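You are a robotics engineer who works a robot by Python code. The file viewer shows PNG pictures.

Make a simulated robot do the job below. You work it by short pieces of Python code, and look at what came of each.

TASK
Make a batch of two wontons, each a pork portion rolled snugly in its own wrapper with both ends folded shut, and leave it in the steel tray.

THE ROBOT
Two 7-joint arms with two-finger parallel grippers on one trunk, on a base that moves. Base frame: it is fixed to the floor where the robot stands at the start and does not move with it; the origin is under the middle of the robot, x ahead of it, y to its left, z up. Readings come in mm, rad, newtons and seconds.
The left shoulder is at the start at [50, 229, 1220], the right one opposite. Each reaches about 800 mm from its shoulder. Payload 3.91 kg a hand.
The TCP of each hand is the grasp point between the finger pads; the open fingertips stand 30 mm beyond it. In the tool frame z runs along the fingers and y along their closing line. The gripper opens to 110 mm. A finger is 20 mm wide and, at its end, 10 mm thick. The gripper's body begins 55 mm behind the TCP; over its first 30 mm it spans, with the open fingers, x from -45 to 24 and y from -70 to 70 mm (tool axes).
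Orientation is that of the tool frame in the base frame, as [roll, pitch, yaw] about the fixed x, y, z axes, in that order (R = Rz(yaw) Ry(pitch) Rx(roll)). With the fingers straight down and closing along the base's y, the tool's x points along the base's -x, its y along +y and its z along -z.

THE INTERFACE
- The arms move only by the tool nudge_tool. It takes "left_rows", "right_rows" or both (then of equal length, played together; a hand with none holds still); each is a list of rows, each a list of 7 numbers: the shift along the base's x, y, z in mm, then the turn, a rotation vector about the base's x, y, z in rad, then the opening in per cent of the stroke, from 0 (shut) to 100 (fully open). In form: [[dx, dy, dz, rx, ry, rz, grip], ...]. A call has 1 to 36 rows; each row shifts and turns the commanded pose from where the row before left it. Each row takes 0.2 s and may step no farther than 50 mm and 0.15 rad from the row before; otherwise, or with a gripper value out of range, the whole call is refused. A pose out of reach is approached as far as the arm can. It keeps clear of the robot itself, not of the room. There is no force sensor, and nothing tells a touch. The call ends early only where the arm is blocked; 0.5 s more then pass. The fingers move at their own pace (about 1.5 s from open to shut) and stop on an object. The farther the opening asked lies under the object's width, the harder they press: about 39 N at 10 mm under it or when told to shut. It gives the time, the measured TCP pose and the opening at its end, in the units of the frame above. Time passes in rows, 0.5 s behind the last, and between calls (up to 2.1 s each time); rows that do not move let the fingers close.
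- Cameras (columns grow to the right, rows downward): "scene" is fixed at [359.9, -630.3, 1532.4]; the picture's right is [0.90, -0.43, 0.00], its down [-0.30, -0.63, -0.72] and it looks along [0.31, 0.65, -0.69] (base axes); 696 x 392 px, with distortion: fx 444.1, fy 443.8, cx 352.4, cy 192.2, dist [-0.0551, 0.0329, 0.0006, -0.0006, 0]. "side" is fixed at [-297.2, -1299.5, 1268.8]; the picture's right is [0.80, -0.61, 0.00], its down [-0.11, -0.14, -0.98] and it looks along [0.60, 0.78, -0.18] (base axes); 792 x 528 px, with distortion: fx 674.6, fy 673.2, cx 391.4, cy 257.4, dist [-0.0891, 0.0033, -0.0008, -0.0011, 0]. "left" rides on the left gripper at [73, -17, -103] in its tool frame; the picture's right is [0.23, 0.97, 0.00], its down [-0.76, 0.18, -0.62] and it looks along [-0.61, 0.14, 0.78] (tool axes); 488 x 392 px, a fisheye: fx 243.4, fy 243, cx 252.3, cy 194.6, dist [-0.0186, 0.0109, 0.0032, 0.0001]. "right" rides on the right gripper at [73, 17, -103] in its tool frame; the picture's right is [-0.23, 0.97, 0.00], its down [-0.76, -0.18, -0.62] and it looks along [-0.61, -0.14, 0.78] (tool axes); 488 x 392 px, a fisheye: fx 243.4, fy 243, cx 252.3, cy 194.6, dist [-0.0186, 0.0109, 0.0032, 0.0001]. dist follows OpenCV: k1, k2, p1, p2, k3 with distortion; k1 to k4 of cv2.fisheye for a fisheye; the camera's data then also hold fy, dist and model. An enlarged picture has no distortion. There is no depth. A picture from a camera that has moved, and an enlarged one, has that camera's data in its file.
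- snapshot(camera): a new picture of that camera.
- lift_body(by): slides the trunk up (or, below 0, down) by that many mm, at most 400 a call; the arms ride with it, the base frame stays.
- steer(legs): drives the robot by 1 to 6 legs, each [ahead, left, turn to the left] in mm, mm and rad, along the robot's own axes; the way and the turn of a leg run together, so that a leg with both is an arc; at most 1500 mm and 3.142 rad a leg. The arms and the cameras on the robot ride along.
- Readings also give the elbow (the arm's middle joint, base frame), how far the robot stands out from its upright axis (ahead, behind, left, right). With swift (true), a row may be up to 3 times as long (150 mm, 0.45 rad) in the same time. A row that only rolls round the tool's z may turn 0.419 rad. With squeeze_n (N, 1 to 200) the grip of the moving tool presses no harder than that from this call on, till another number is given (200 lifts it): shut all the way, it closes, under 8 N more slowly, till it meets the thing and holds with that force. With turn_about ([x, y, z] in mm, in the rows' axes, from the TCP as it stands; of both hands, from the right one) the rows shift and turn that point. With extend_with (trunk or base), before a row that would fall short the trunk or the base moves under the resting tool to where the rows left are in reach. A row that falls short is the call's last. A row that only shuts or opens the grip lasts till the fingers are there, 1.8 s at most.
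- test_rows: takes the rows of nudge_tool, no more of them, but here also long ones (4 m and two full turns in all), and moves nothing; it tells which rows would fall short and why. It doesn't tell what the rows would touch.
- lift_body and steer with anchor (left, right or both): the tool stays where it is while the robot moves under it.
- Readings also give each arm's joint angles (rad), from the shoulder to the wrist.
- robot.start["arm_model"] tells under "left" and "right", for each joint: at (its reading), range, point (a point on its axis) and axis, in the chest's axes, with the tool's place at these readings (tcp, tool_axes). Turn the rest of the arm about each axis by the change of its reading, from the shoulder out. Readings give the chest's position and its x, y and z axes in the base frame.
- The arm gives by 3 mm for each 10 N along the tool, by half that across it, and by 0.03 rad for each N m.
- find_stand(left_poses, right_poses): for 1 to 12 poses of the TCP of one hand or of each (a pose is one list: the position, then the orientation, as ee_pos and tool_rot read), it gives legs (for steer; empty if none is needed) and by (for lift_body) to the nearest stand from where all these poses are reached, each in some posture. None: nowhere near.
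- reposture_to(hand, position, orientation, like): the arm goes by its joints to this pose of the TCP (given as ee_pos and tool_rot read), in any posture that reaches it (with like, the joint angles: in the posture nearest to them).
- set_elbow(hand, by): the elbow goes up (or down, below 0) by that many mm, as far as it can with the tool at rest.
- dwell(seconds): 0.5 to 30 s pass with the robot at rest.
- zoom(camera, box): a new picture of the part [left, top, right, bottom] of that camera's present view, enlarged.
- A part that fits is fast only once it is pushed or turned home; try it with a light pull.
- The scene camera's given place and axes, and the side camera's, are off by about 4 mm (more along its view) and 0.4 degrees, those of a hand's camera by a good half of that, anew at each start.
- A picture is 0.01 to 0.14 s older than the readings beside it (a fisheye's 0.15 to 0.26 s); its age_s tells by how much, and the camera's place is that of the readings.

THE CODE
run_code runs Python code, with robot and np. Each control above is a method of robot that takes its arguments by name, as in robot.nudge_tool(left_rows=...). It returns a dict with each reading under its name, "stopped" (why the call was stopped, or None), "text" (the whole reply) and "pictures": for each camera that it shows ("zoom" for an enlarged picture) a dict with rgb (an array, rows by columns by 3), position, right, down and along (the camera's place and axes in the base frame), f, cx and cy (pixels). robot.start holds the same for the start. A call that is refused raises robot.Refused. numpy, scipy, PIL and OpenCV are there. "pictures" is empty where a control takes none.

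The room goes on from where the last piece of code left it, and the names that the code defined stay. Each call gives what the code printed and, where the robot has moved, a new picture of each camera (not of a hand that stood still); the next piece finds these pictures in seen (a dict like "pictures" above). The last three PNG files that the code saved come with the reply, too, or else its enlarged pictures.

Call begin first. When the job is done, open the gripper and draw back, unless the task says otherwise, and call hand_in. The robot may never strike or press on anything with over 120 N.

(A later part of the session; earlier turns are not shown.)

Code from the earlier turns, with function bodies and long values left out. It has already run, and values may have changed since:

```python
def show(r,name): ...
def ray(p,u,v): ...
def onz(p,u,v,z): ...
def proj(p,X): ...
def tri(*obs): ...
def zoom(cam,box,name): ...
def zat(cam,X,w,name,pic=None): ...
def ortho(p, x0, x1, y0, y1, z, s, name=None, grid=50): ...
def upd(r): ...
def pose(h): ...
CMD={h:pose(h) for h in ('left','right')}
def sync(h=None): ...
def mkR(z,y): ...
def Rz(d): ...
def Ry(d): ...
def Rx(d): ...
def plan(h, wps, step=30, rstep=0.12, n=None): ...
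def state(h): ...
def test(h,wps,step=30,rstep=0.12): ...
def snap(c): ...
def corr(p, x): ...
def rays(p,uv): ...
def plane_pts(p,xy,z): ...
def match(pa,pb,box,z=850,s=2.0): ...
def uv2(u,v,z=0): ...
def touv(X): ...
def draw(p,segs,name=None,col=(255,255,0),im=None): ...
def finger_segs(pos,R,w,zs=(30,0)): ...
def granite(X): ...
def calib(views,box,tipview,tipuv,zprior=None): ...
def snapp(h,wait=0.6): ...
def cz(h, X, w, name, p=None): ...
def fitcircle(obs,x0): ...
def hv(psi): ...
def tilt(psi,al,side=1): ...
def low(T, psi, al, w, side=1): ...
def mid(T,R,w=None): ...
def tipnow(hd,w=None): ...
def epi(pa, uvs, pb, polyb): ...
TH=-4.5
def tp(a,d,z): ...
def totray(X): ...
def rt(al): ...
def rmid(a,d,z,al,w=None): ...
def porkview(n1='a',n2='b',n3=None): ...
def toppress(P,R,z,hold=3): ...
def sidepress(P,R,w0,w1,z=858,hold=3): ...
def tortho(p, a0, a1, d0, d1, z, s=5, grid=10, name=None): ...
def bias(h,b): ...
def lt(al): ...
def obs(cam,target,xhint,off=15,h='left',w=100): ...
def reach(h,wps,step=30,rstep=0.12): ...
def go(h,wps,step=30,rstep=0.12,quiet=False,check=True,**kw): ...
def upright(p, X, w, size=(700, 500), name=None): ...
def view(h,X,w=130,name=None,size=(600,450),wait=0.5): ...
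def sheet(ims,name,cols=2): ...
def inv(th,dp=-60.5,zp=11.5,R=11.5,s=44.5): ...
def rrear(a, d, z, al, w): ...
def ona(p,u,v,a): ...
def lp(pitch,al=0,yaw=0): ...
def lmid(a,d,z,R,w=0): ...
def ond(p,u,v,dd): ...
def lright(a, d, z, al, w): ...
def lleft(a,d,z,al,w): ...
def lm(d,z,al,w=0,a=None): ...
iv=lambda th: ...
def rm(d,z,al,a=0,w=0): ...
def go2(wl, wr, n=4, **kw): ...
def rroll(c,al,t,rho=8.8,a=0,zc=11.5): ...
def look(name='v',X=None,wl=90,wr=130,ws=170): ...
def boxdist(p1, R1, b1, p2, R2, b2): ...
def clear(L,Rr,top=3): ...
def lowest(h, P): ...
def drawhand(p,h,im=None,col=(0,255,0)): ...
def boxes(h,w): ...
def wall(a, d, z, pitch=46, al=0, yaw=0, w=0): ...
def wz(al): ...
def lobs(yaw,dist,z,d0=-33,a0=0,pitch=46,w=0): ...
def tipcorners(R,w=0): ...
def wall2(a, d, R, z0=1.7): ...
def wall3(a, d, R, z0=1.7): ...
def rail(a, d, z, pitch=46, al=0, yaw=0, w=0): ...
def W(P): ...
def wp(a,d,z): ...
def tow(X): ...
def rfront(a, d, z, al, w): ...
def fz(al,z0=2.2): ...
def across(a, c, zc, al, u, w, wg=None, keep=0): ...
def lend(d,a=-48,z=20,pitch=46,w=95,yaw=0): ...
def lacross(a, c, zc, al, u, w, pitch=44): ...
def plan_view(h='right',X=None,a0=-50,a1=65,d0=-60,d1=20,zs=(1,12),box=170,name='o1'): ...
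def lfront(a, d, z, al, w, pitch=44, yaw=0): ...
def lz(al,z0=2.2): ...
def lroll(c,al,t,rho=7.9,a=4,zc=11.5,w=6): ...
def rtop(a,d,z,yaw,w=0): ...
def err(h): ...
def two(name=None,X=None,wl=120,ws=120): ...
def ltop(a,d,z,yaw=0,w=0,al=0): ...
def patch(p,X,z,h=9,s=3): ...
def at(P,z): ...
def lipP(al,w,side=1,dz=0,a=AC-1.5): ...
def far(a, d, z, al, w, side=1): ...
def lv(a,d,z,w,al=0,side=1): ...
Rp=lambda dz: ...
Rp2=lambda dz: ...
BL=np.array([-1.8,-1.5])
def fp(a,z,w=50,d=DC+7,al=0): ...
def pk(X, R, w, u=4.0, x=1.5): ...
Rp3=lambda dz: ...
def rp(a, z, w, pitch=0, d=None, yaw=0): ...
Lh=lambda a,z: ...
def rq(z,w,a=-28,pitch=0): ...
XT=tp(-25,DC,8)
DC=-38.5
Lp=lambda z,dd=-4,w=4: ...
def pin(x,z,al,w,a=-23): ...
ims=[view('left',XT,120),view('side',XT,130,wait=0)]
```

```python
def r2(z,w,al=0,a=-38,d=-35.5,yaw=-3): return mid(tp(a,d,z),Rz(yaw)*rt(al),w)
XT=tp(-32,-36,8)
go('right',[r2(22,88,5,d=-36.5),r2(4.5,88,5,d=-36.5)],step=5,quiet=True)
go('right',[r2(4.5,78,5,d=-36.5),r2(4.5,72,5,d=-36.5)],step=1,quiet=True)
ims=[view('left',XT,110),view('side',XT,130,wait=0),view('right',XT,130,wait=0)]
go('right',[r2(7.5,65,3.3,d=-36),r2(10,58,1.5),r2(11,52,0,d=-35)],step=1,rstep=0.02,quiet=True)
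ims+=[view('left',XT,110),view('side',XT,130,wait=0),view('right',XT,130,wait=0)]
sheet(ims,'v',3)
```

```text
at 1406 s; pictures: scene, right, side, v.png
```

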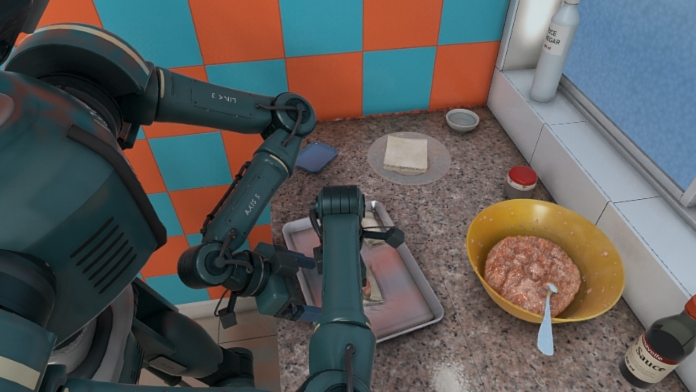

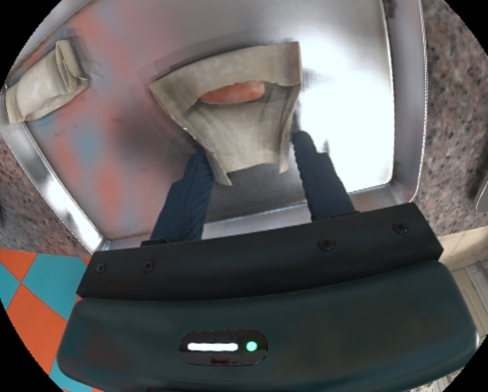

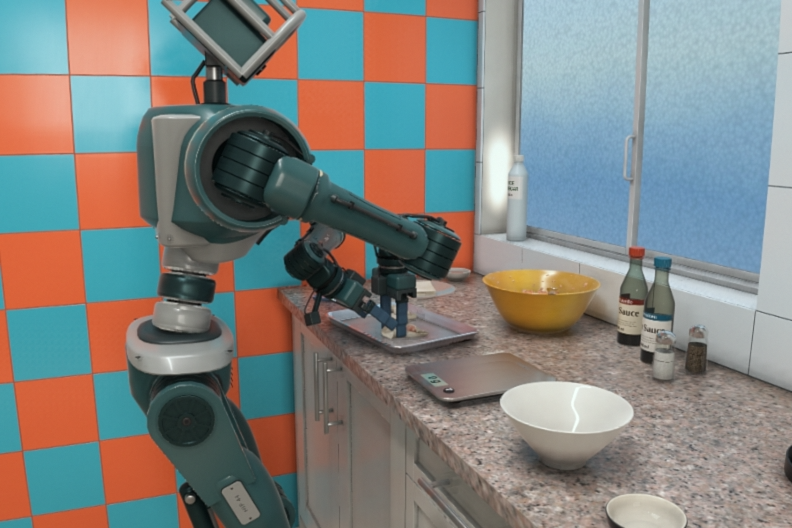

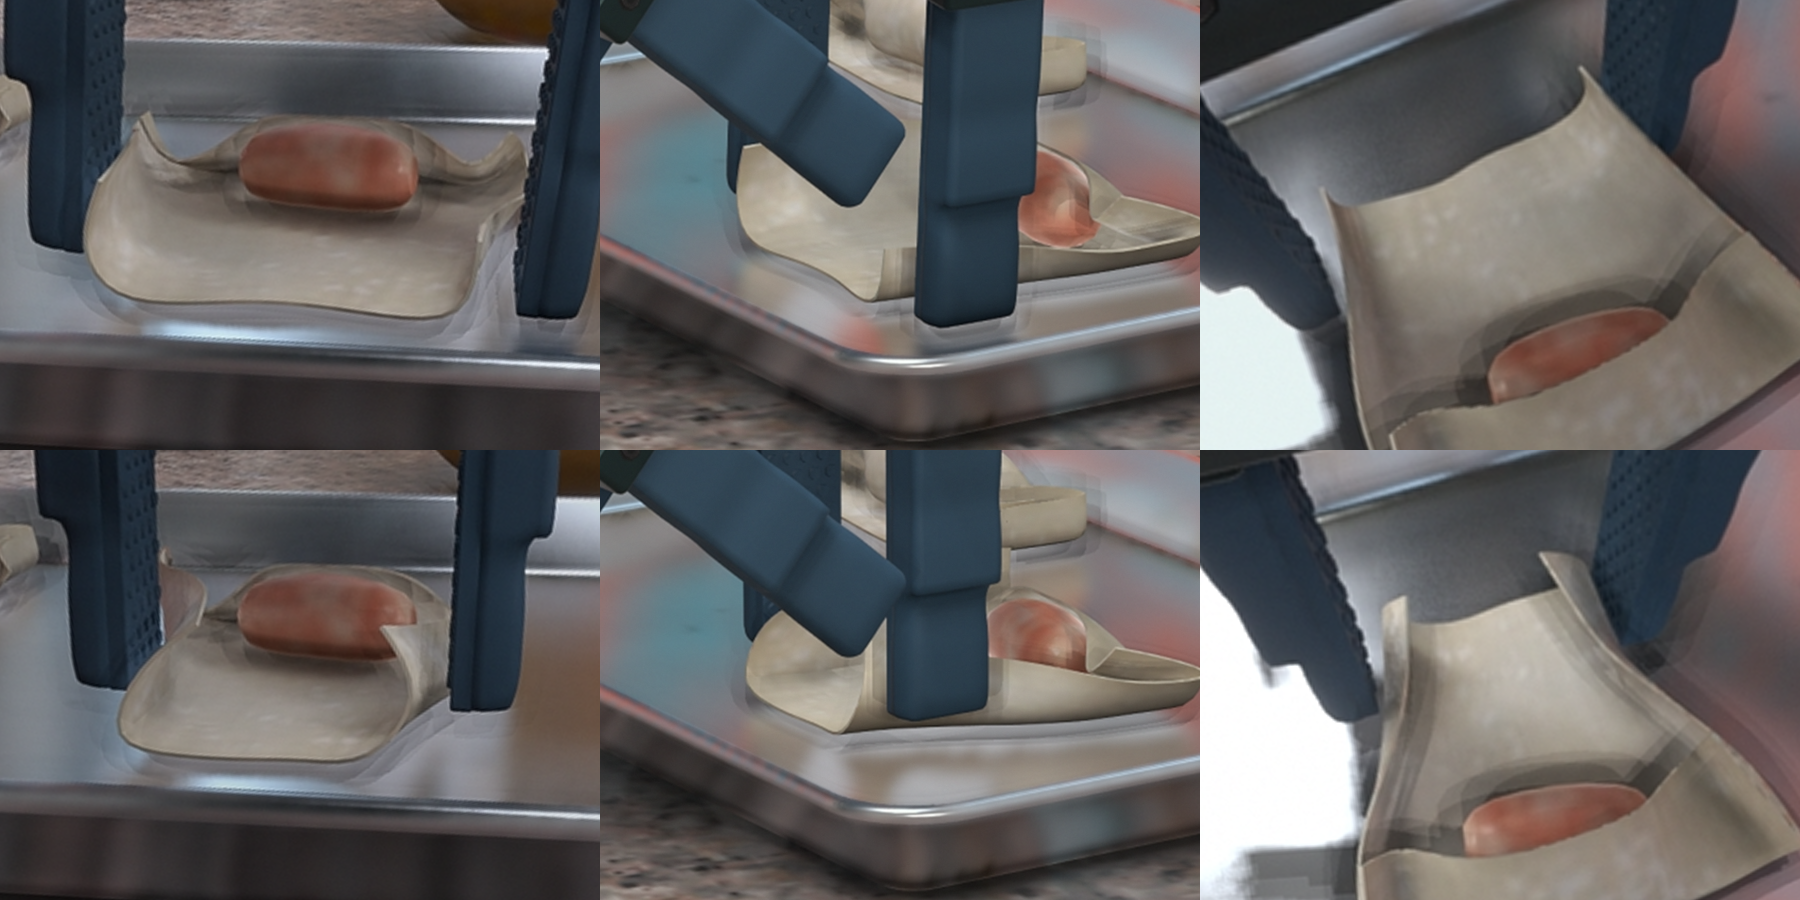

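```python
go('right',[r2(10.5,45,d=-35),r2(9,38,d=-35)],step=0.8,quiet=True)
ims=[view('left',XT,110),view('side',XT,130,wait=0),view('right',XT,130,wait=0)]
go('right',[r2(7,32,d=-35),r2(4,28,d=-35)],step=0.8,quiet=True)
ims+=[view('left',XT,110),view('side',XT,130,wait=0),view('right',XT,130,wait=0)]
sheet(ims,'v',3)
```

```text
at 1429 s; pictures: scene, right, side, v.png
```

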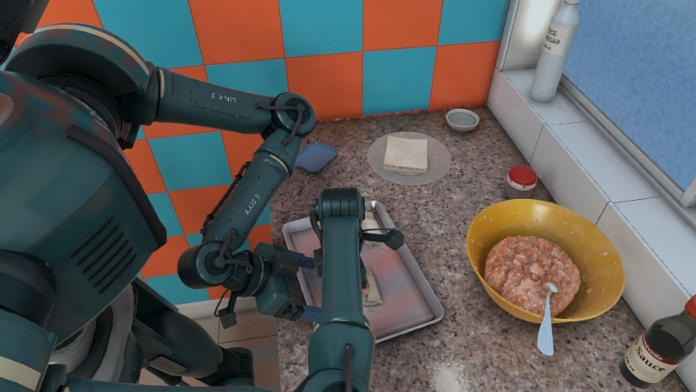

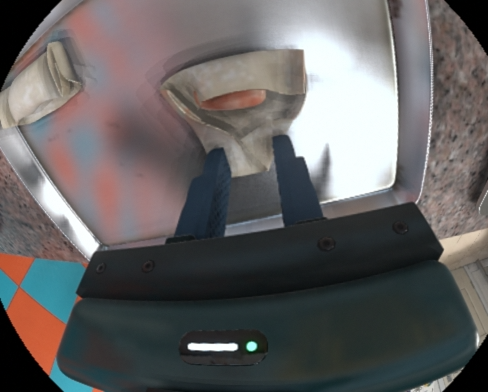

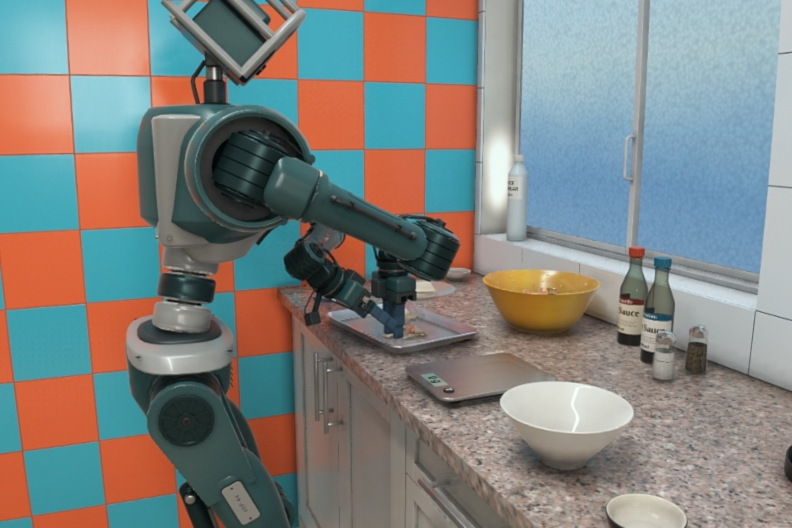

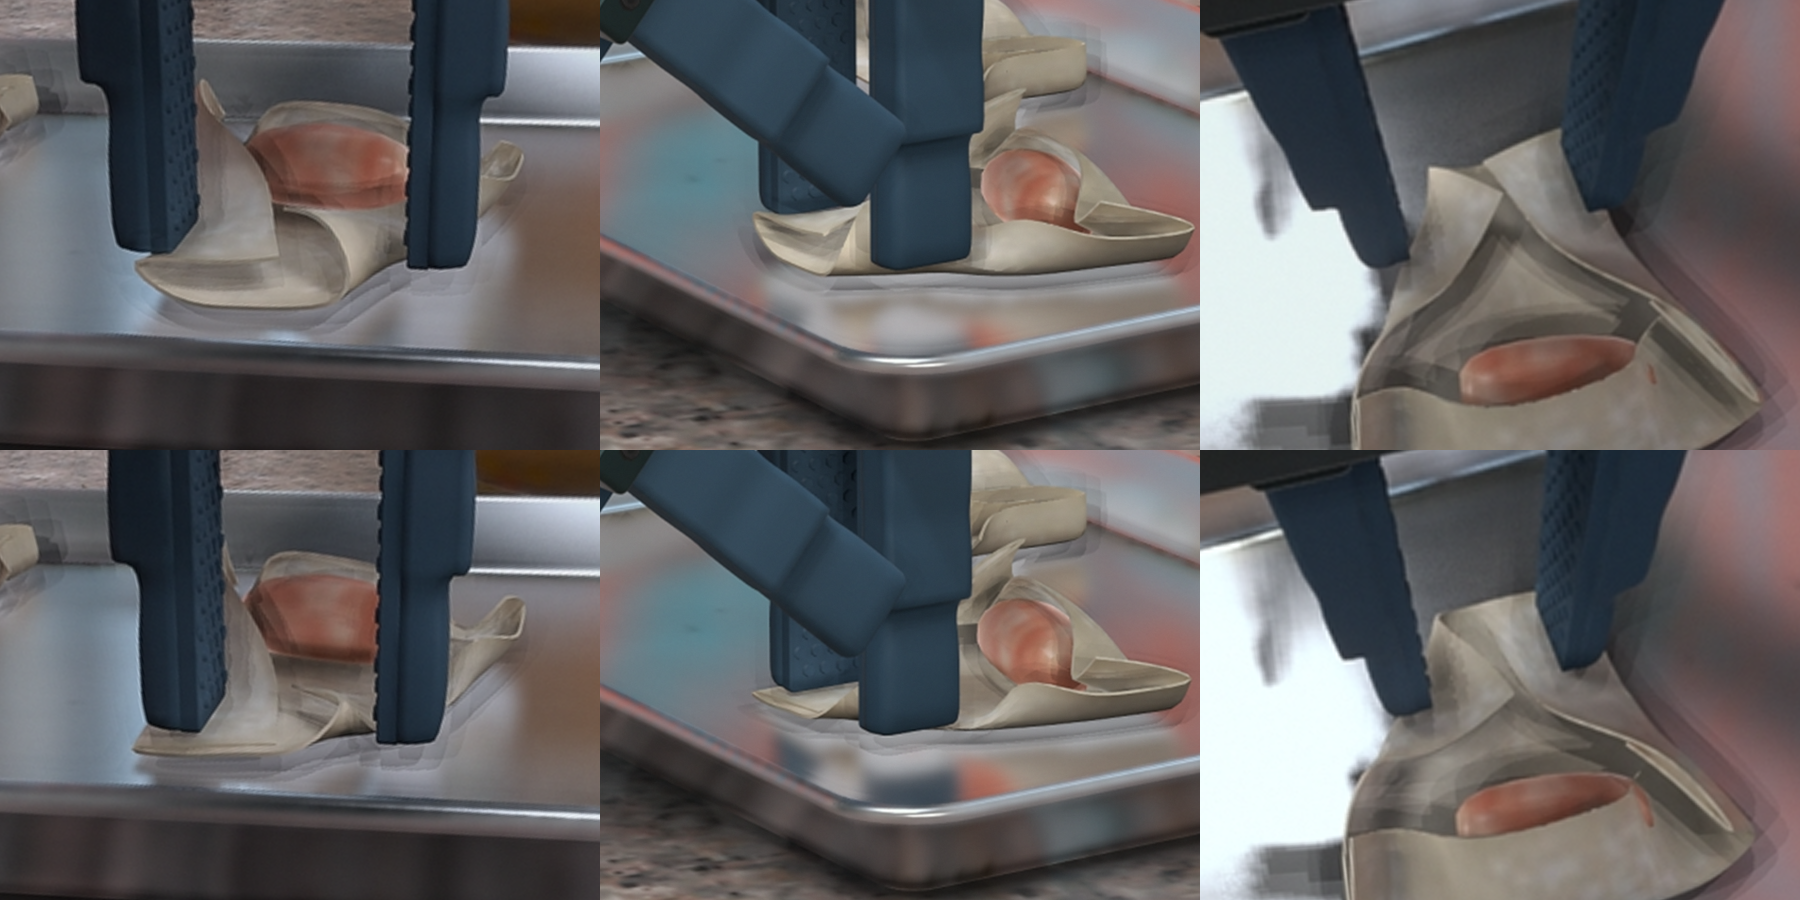

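```python
go('right',[r2(14,28,d=-35),r2(34,32,d=-35),r2(36,90,d=-37,a=-28)],step=3,quiet=True)
ims=[view('left',XT,120),view('side',XT,130,wait=0)]
sheet(ims,'v'); V=ims
z=plan_view('right',a0=-65,a1=35,d0=-95,d1=15,zs=(1,15),box=260)
```

```text
cam [ 42. -60. 166.]
at 1433 s; pictures: scene, right, side, v.png, o1.png
```

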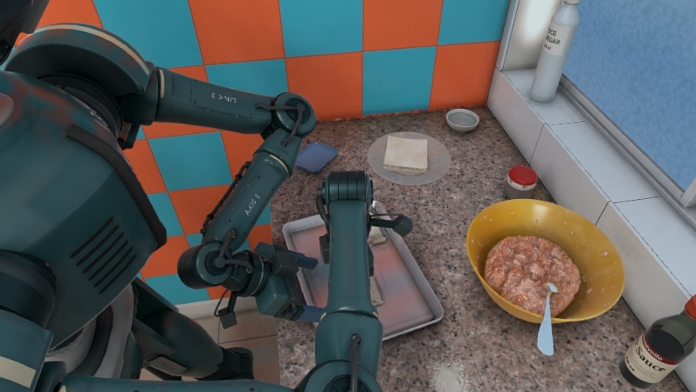

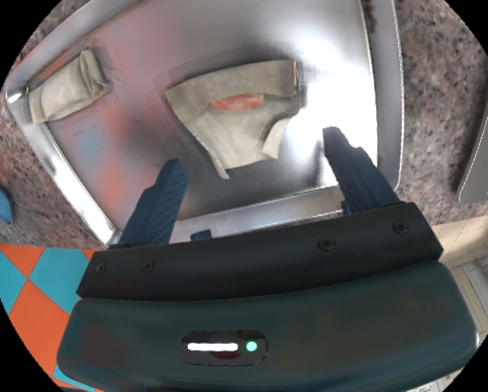

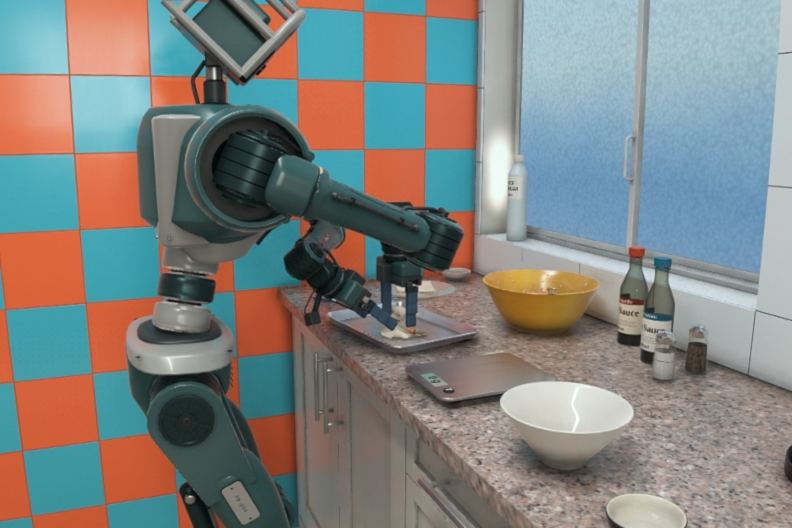

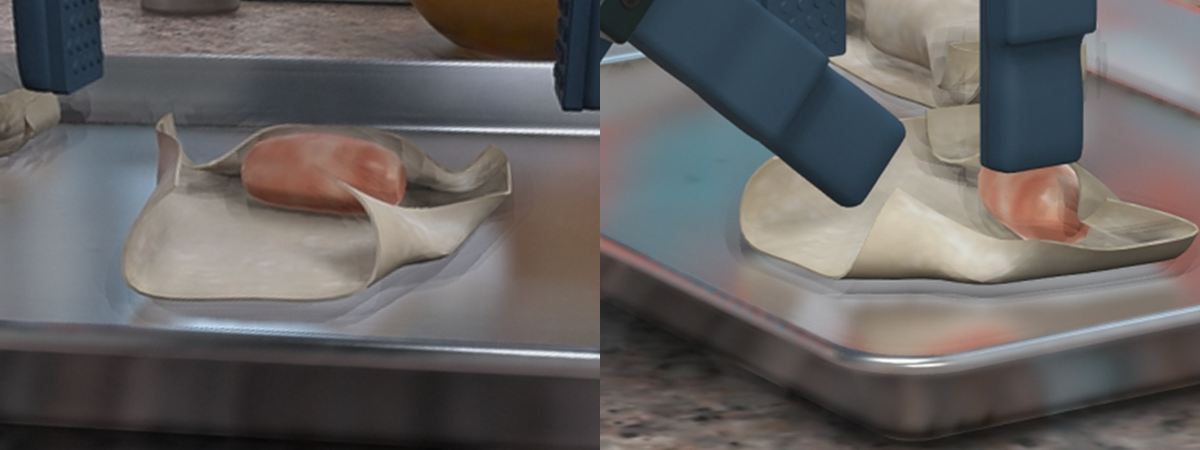

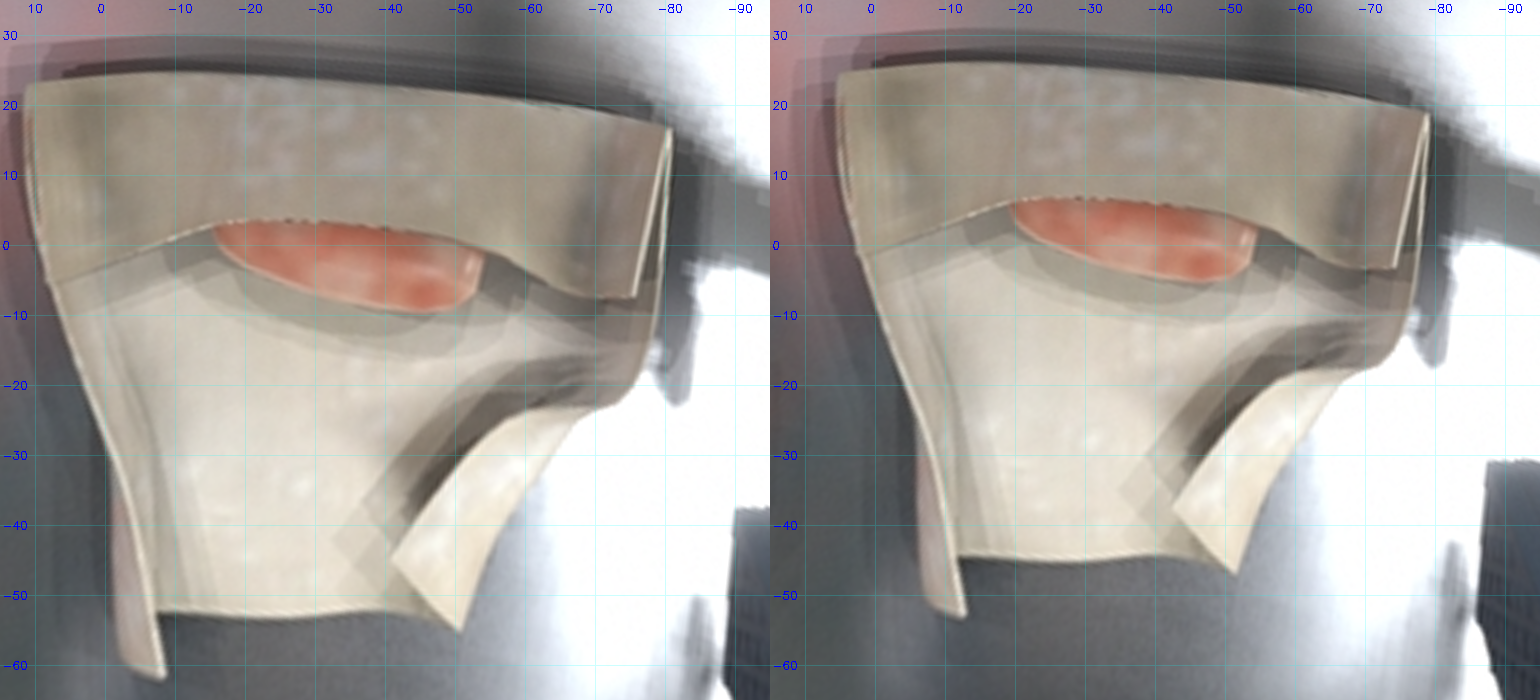

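```python
def sweepR(a,dp,ws,zp=0.3):
    # left finger pins at dp, right finger sweeps to the right
    al=lambda w:-np.degrees(2.6/(w+5))
    go('right',[rfront(a,dp,30,al(ws[0]),ws[0]),rfront(a,dp,5,al(ws[0]),ws[0])],step=7,quiet=True)
    go('right',[rfront(a,dp,zp+10*np.sin(np.radians(-al(ws[0]))),al(ws[0]),ws[0])],step=2,quiet=True)
    go('right',[rfront(a,dp,zp+10*np.sin(np.radians(-al(w))),al(w),w) for w in ws[1:]],step=1.5,rstep=0.02,quiet=True)
def sweepL(a,dp,ws,zp=0.3):
    al=lambda w:np.degrees(2.6/(w+5))
    go('right',[rrear(a,dp,30,al(ws[0]),ws[0]),rrear(a,dp,5,al(ws[0]),ws[0])],step=7,quiet=True)
    go('right',[rrear(a,dp,zp+10*np.sin(np.radians(al(ws[0]))),al(ws[0]),ws[0])],step=2,quiet=True)
    go('right',[rrear(a,dp,zp+10*np.sin(np.radians(al(w))),al(w),w) for w in ws[1:]],step=1.5,rstep=0.02,quiet=True)
def rup(dz=25):
    go('right',[(CMD['right'][0]+[0,0,dz],CMD['right'][1],None)],step=4,quiet=True)
def lup(dz=25):
    go('left',[(CMD['left'][0]+[0,0,dz],CMD['left'][1],None)],step=4,quiet=True)
sweepR(-41,-22,[8,14,20,26,32,38,44,50])
ims=[view('left',XT,130),view('side',XT,140,wait=0),view('right',XT,140,wait=0)]
rup(28)
ims+=[view('left',XT,130),view('side',XT,140,wait=0),view('right',XT,140,wait=0)]
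sheet(ims,'v',3)
```

```text
at 1444 s; pictures: scene, right, side, v.png
```

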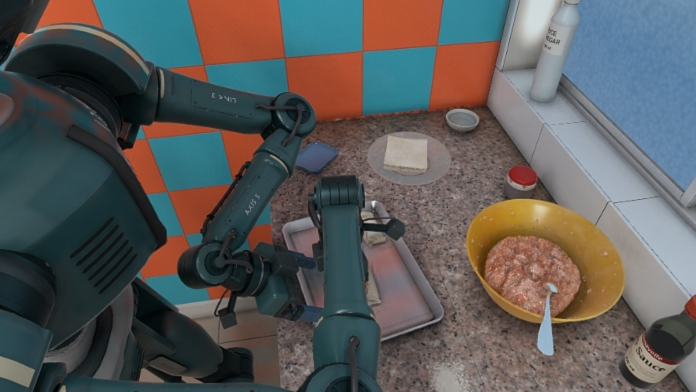

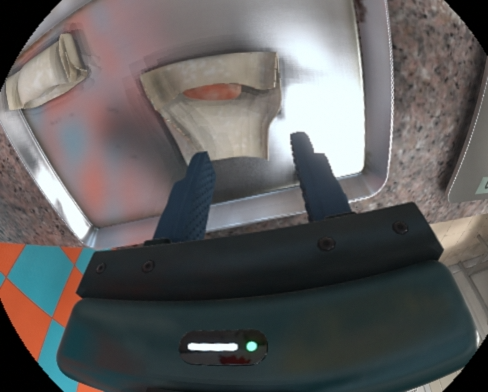

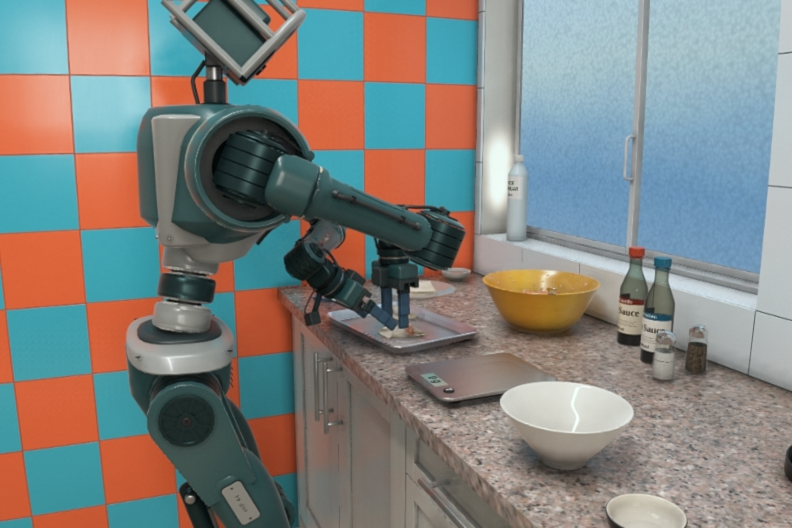

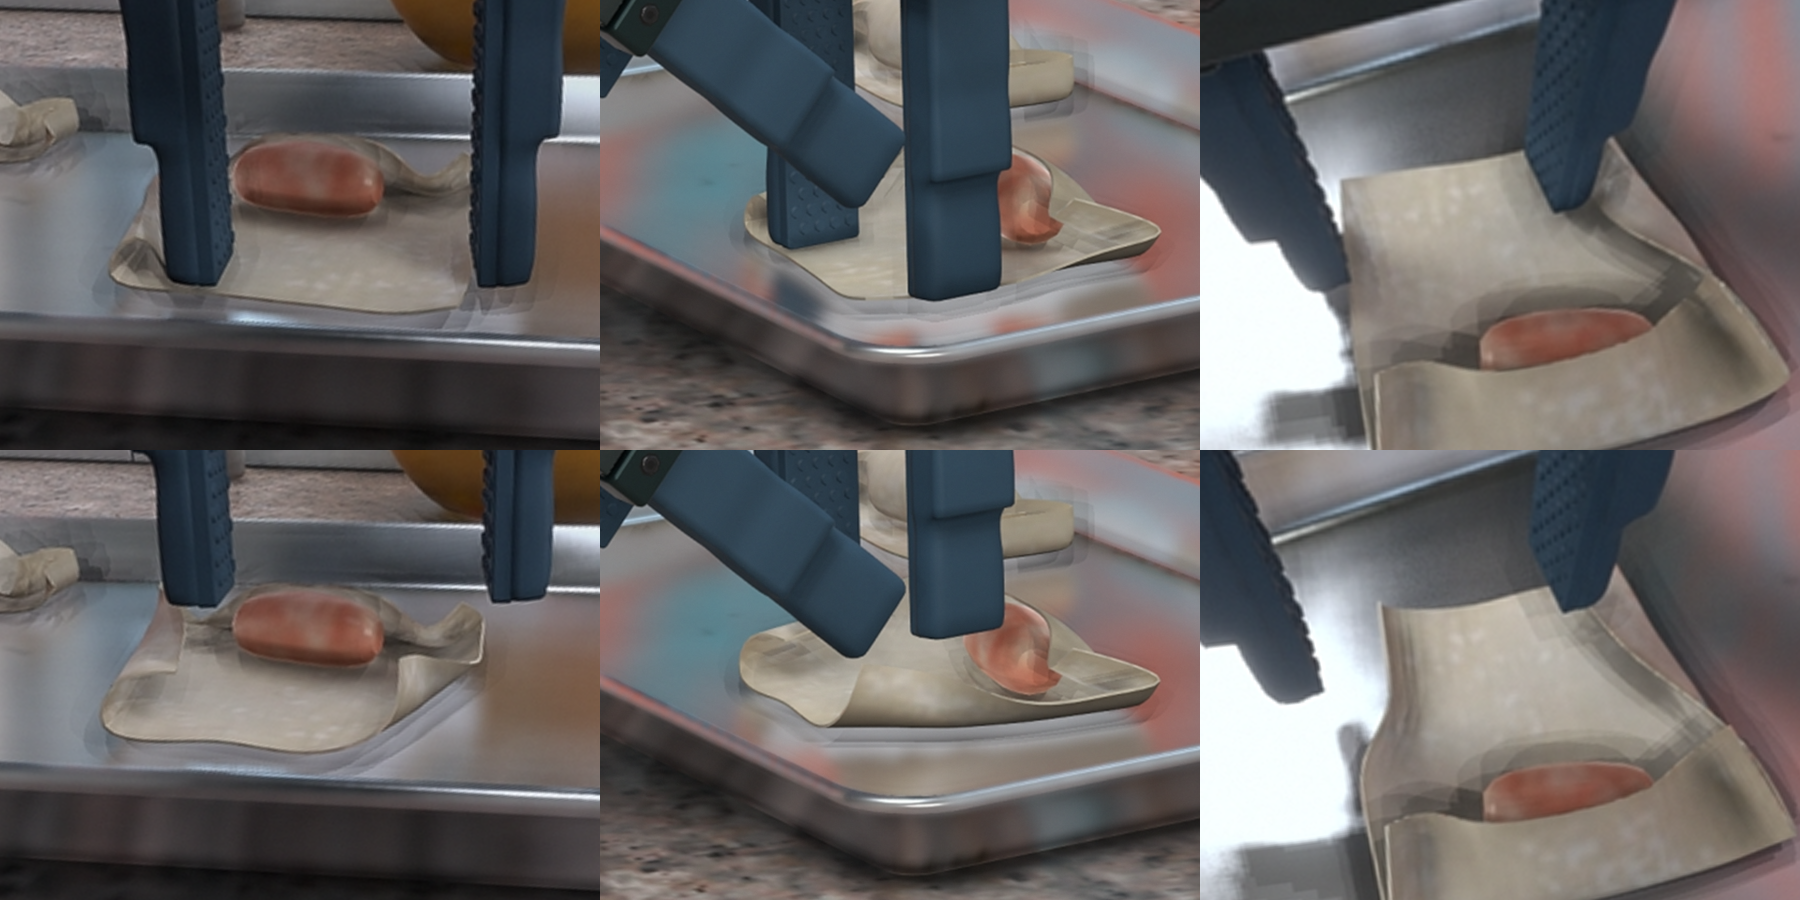

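```python
z=plan_view('right',a0=-70,a1=50,d0=-95,d1=25,zs=(1,12),box=220,name='o1')
v1=view('left',tp(-10,-36,8),130)
v2=view('right',tp(-10,-36,8),130)
sheet([v1,v2],'o2')
print(totray(tipnow('right')[0]),totray(tipnow('right')[1]))
```

```text
cam [ 29. -60. 161.]
[-42.733 -20.798  27.746] [-43.161 -70.449  29.912]
at 1446 s; pictures: scene, side, o1.png, o2.png
```

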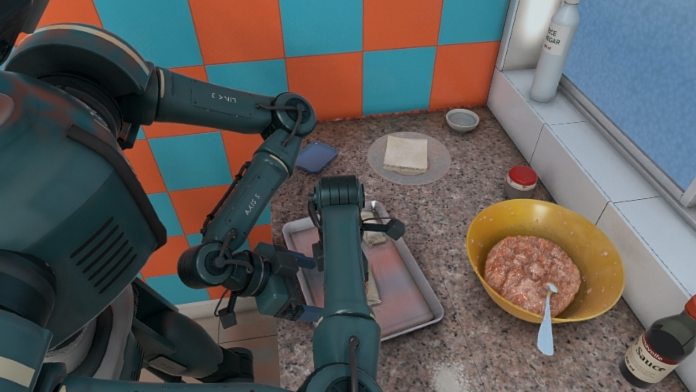

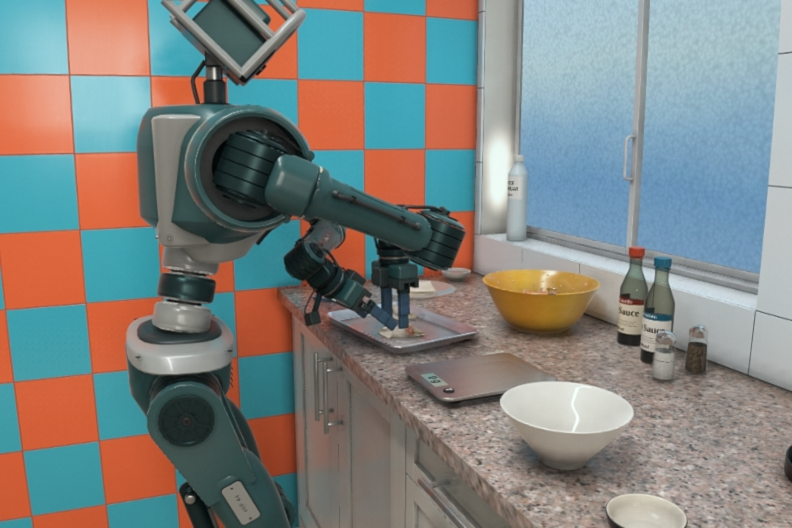

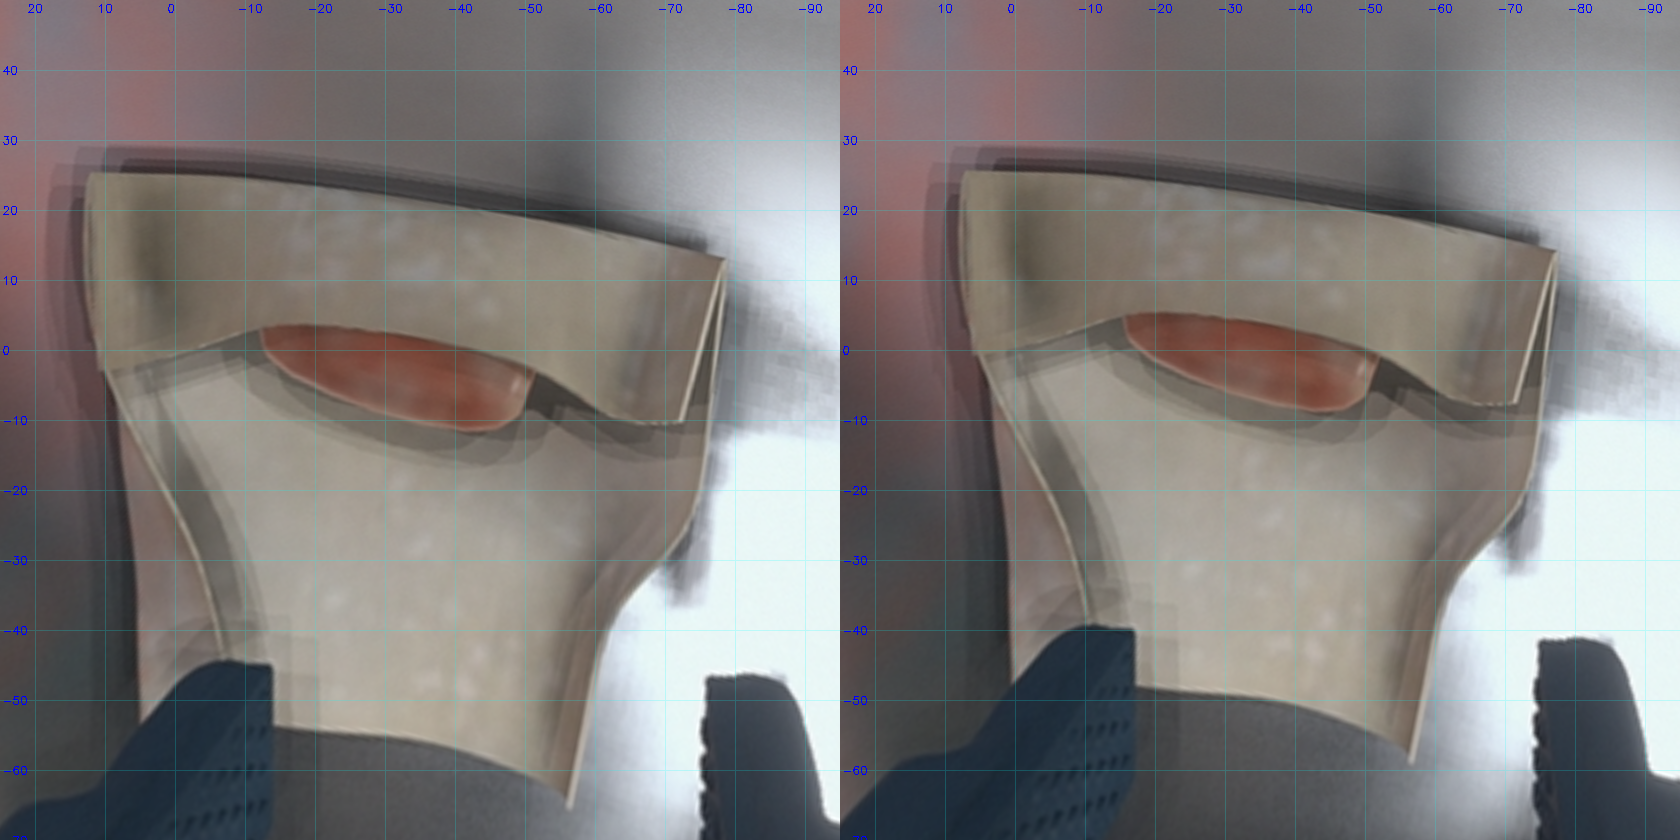

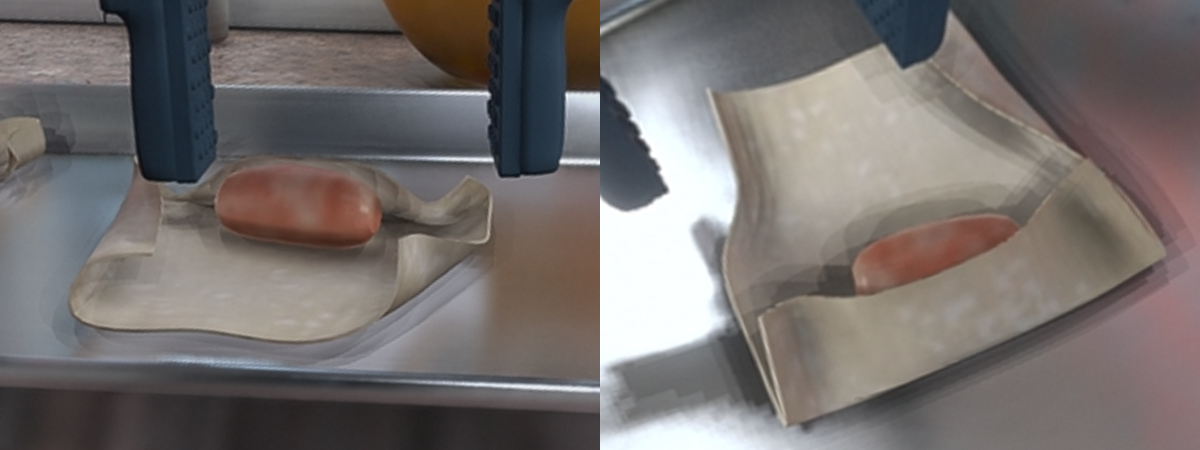

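```python
go('right',[(CMD['right'][0],CMD['right'][1],6)],quiet=True)
sweepL(-42,-33,[6,12,18,24,30,36,42,47])
v1=view('left',tp(-20,-30,8),130)
rup(26)
v2=view('left',tp(-20,-30,8),130)
v3=view('right',tp(-20,-30,8),130)
sheet([v1,v2,v3],'o2')
```

```text
at 1458 s; pictures: scene, right, side, o2.png
```

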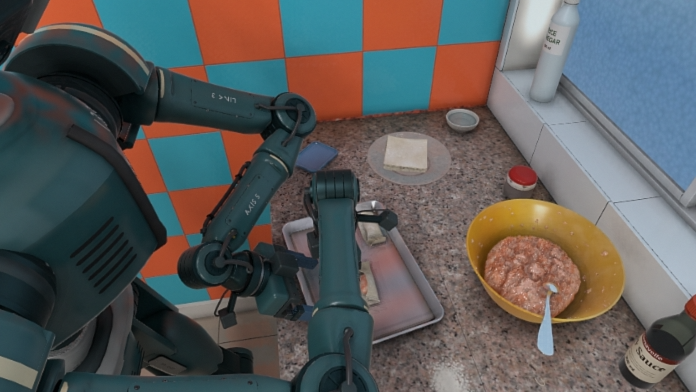

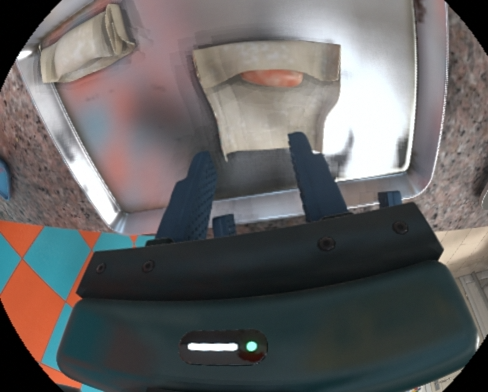

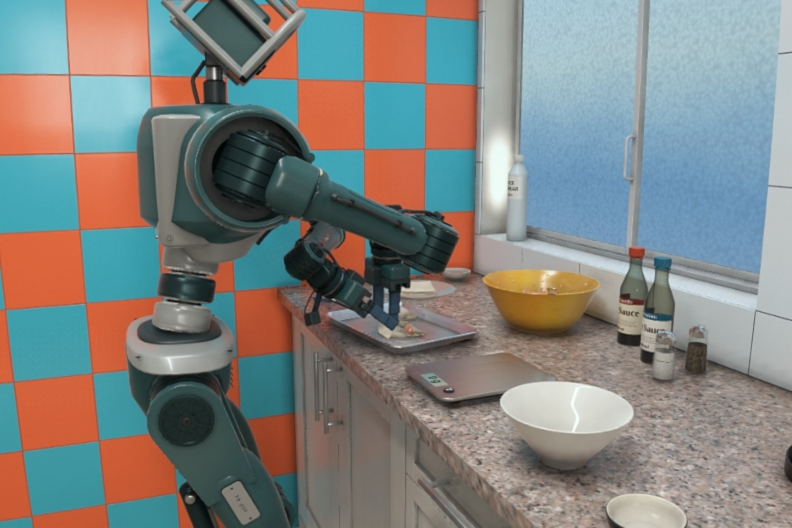

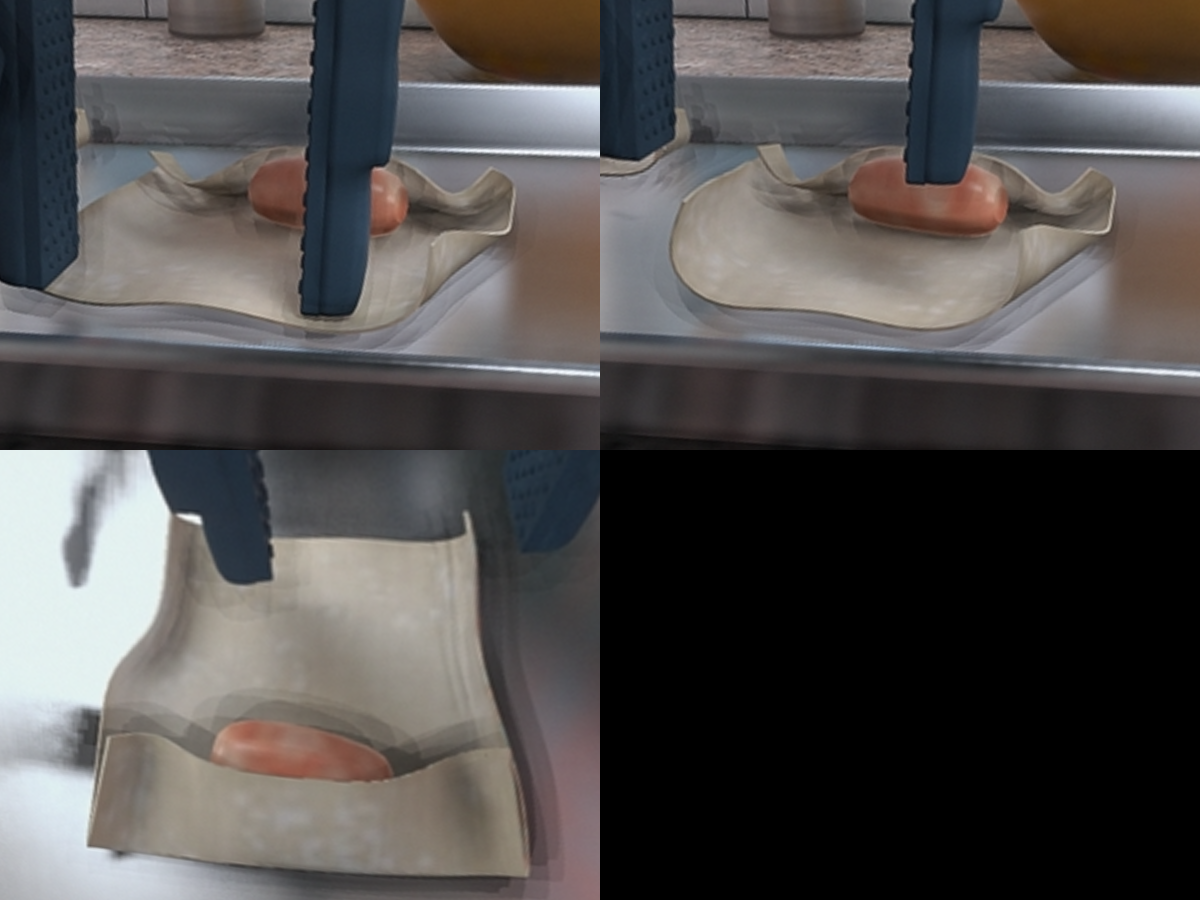

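```python
print(DC,BL)
for pit in [-20,-35,-50,-60]:
    P=mid(tp(0,-35,12),lp(pit),60)
    try:
        ok,t=reach('left',[mid(tp(-40,-35,60),lp(20),60),P],30,0.12)
    except Exception as e: ok,t=None,str(e)
    print('left',pit,ok,'' if ok else t[:400])
for pit in [30,45,57,-30,-45,-57,-70]:
    P=rp(0,12,60,pit,-35)
    try:
        ok,t=reach('right',[P],30,0.12)
    except Exception as e: ok,t=None,str(e)
    print('right',pit,ok,'' if ok else t[:300], lowest('right',P))
print(boxes('left',50))
```

```text
-38.5 [-1.8 -1.5]
left -20 False left hand would fall short: row 4, 5, 6, 7, 8, 9, 10, 11 (row 4: the arm would meet the other arm; short by 5.0 mm and 0.052 rad; the last pose is in reach with the trunk moved by -150.0 mm; with extend_with the robot looks for a place from which the rows are in reach)
left -35 False left hand would fall short: row 4, 5, 6, 7, 8, 9, 10, 11, 12, 13 (row 4: the arm would meet the other arm; short by 5.0 mm and 0.052 rad; another posture of the arm reaches the last pose; with extend_with the robot looks for a place from which the rows are in reach)
left -50 False left hand would fall short: row 4, 5, 6, 7, 8, 9, 10, 11, 12, 13, 14, 15, 16 (row 4: the arm would meet the other arm; short by 5.0 mm and 0.052 rad; another posture of the arm reaches the last pose; with extend_with the robot looks for a place from which the rows are in reach)
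left -60 False left hand would fall short: row 4, 5, 6, 7, 8, 9, 10, 11, 12, 13, 14, 15, 16, 17 (row 4: the arm would meet the other arm; short by 5.0 mm and 0.052 rad; the last pose is in reach with the trunk moved by -50.0 mm; with extend_with the robot looks for a place from which the rows are in reach)
right 30 True  [('tipA', [8.2, -65.0, 7.2]), ('tipB', [8.2, 5.0, 7.2]), ('fA', [19.5, -65.0, 23.8]), ('fB', [19.5, 10.0, 23.8]), ('body', [64.2, 18.0, 73.1]), ('box', [22.2, -17.0, 98.5]), ('back', [102.4, 7.0, 105.3]), ('cam', [143.7, -36.0, 76.9])]
right 45 False right hand would fall short: row 6, 7 (row 6: joint 2 at its end (1 is at the shoulder); short by 10.0 mm and 0.105 rad; no clear posture reaches the last pose from here; it does with the base 71.0 mm ahead and 71.0 to the left; with extend_with the robot looks for a place from which the rows are in [('tipA', [6.7, -65.0, 5.3]), ('tipB', [6.7, 5.0, 5.3]), ('fA', [21.9, -65.0, 18.4]), ('fB', [21.9, 10.0, 18.4]), ('body', [77.8, 18.0, 54.4]), ('box', [43.8, -17.0, 89.8]), ('back', [123.0, 7.0, 75.6]), ('cam', [155.6, -36.0, 37.5])]
right 57 False right hand would fall short: row 6, 7, 8, 9 (row 6: joint 2 at its end (1 is at the shoulder); short by 6.0 mm and 0.052 rad; no clear posture reaches the last pose from here; it does with the base 71.0 mm ahead and 71.0 to the left and the trunk moved by -150.0; with extend_with the robot looks for [('tipA', [5.2, -65.0, 4.0]), ('tipB', [5.2, 5.0, 4.0]), ('fA', [22.8, -65.0, 13.7]), ('fB', [22.8, 10.0, 13.7]), ('body', [84.9, 18.0, 37.3]), ('box', [59.1, -17.0, 79.0]), ('back', [133.6, 7.0, 48.7]), ('cam', [157.5, -36.0, 4.6])]
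right -30 True  [('tipA', [-8.2, -65.0, 7.2]), ('tipB', [-8.2, 5.0, 7.2]), ('fA', [-19.5, -65.0, 23.8]), ('fB', [-19.5, 10.0, 23.8]), ('body', [-64.2, 18.0, 73.1]), ('box', [-82.8, -17.0, 63.5]), ('back', [-102.4, 7.0, 105.3]), ('cam', [-13.8, -36.0, 151.9])]
right -45 False right hand would fall short: row 6, 7 (row 6: the arm would meet the other arm; short by 6.0 mm and 0.105 rad; the last pose is in reach with the trunk moved by -100.0 mm; with extend_with the robot looks for a place from which the rows are in reach) [('tipA', [-6.7, -65.0, 5.3]), ('tipB', [-6.7, 5.0, 5.3]), ('fA', [-21.9, -65.0, 18.4]), ('fB', [-21.9, 10.0, 18.4]), ('body', [-77.8, 18.0, 54.4]), ('box', [-93.3, -17.0, 40.3]), ('back', [-123.0, 7.0, 75.6]), ('cam', [-49.5, -36.0, 143.5])]
right -57 False right hand would fall short: row 5, 6, 7, 8, 9 (row 5: the arm would meet the other arm; short by 2.0 mm and 0.052 rad; the last pose is in reach with the trunk moved by -150.0 mm; with extend_with the robot looks for a place from which the rows are in reach) [('tipA', [-5.2, -65.0, 4.0]), ('tipB', [-5.2, 5.0, 4.0]), ('fA', [-22.8, -65.0, 13.7]), ('fB', [-22.8, 10.0, 13.7]), ('body', [-84.9, 18.0, 37.3]), ('box', [-97.2, -17.0, 20.3]), ('back', [-133.6, 7.0, 48.7]), ('cam', [-75.8, -36.0, 130.4])]
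right -70 False right hand would fall short: row 5, 6, 7, 8, 9, 10, 11 (row 5: the arm would meet the other arm; short by 3.0 mm and 0.07 rad; the last pose is in reach with the trunk moved by -200.0 mm; with extend_with the robot looks for a place from which the rows are in reach) [('tipA', [-3.2, -65.0, 3.1]), ('tipB', [-3.2, 5.0, 3.1]), ('fA', [-22.6, -65.0, 8.5]), ('fB', [-22.6, 10.0, 8.5]), ('body', [-88.4, 18.0, 17.6]), ('box', [-96.5, -17.0, -1.8]), ('back', [-138.4, 7.0, 17.7]), ('cam', [-100.4, -36.0, 110.3])]
[('tipA', array([-9.5, 25. , 10. ]), array([ 9.5, 35. , 30. ])), ('tipB', array([ -9.5, -35. ,  10. ]), array([  9.5, -25. ,  30. ])), ('fA', array([-11.,  25., -55.]), array([11., 40., 10.])), ('fB', array([-11., -40., -55.]), array([ 11., -25.,  10.])), ('body', array([ -25.,  -53., -102.]), array([ 25.,  53., -55.])), ('box', array([ -46.,  -18., -105.]), array([-24.,  18., -56.])), ('back', array([ -42.,  -42., -190.]), array([  42.,   42., -102.])), ('cam', array([  58.,  -33., -128.]), array([ 92.,  -1., -98.]))]
at 1458 s; pictures: scene, side
```

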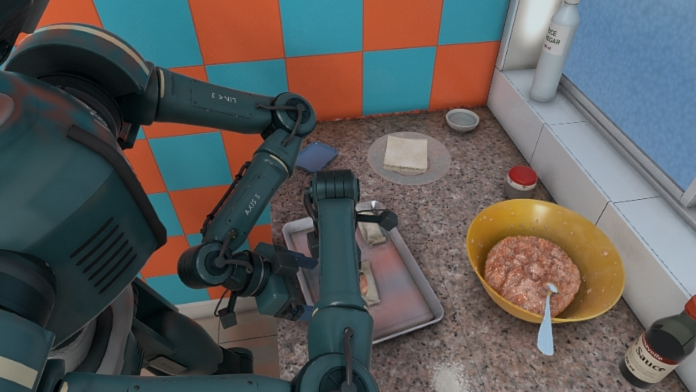

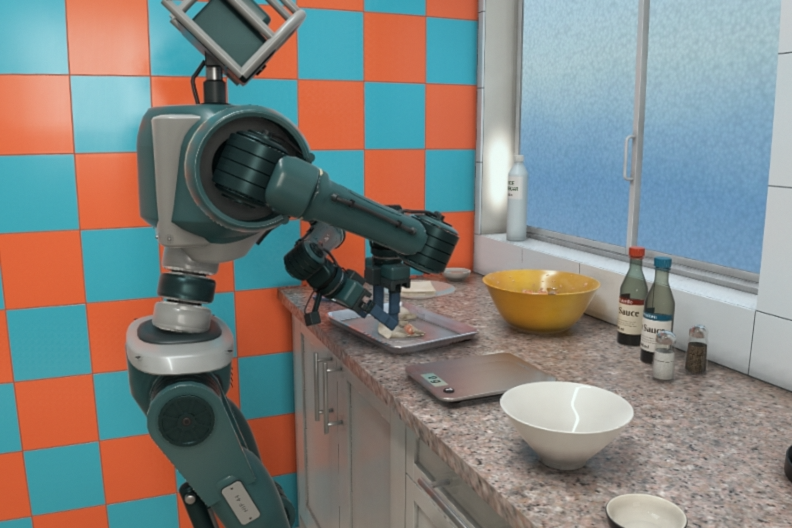

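```python
go('right',[r2(32,30,0,-40,-32,0)],quiet=True)
z=plan_view('right',a0=-70,a1=50,d0=-95,d1=25,zs=(1,10),box=220,name='o1')
for al,w,an in [(0,68,-30),(30,45,-30),(50,22,-30)]:
    P=low(tp(an,-33,0+10*np.sin(np.radians(al))),TH,al,w,1)
    print(al,lowest('left',P))
```

```text
cam [ 31. -52. 163.]
0 [('tipA', [38.0, -42.5, 0.0]), ('tipB', [-40.0, -42.5, 0.0]), ('fA', [38.0, -44.0, 20.0]), ('fB', [-45.0, -44.0, 20.0]), ('body', [-49.0, -58.0, 85.0]), ('box', [-14.0, -79.0, 86.0]), ('back', [-38.0, -75.0, 132.0]), ('cam', [-29.0, 25.0, 128.0])]
30 [('tipA', [9.0, -42.5, 27.5]), ('tipB', [-38.7, -42.5, 0.0]), ('fA', [-1.0, -44.0, 44.8]), ('fB', [-53.0, -44.0, 14.8]), ('body', [-98.9, -58.0, 63.4]), ('box', [-69.1, -79.0, 81.7]), ('back', [-112.9, -75.0, 109.6]), ('cam', [-103.1, 25.0, 110.6])]
50 [('tipA', [-15.9, -42.5, 24.5]), ('tipB', [-36.4, -42.5, 0.0]), ('fA', [-31.2, -44.0, 37.4]), ('fB', [-55.0, -44.0, 9.0]), ('body', [-122.1, -58.0, 30.1]), ('box', [-100.4, -79.0, 57.6]), ('back', [-151.0, -75.0, 68.8]), ('cam', [-142.2, 25.0, 73.1])]
at 1459 s; pictures: scene, right, side, o1.png
```

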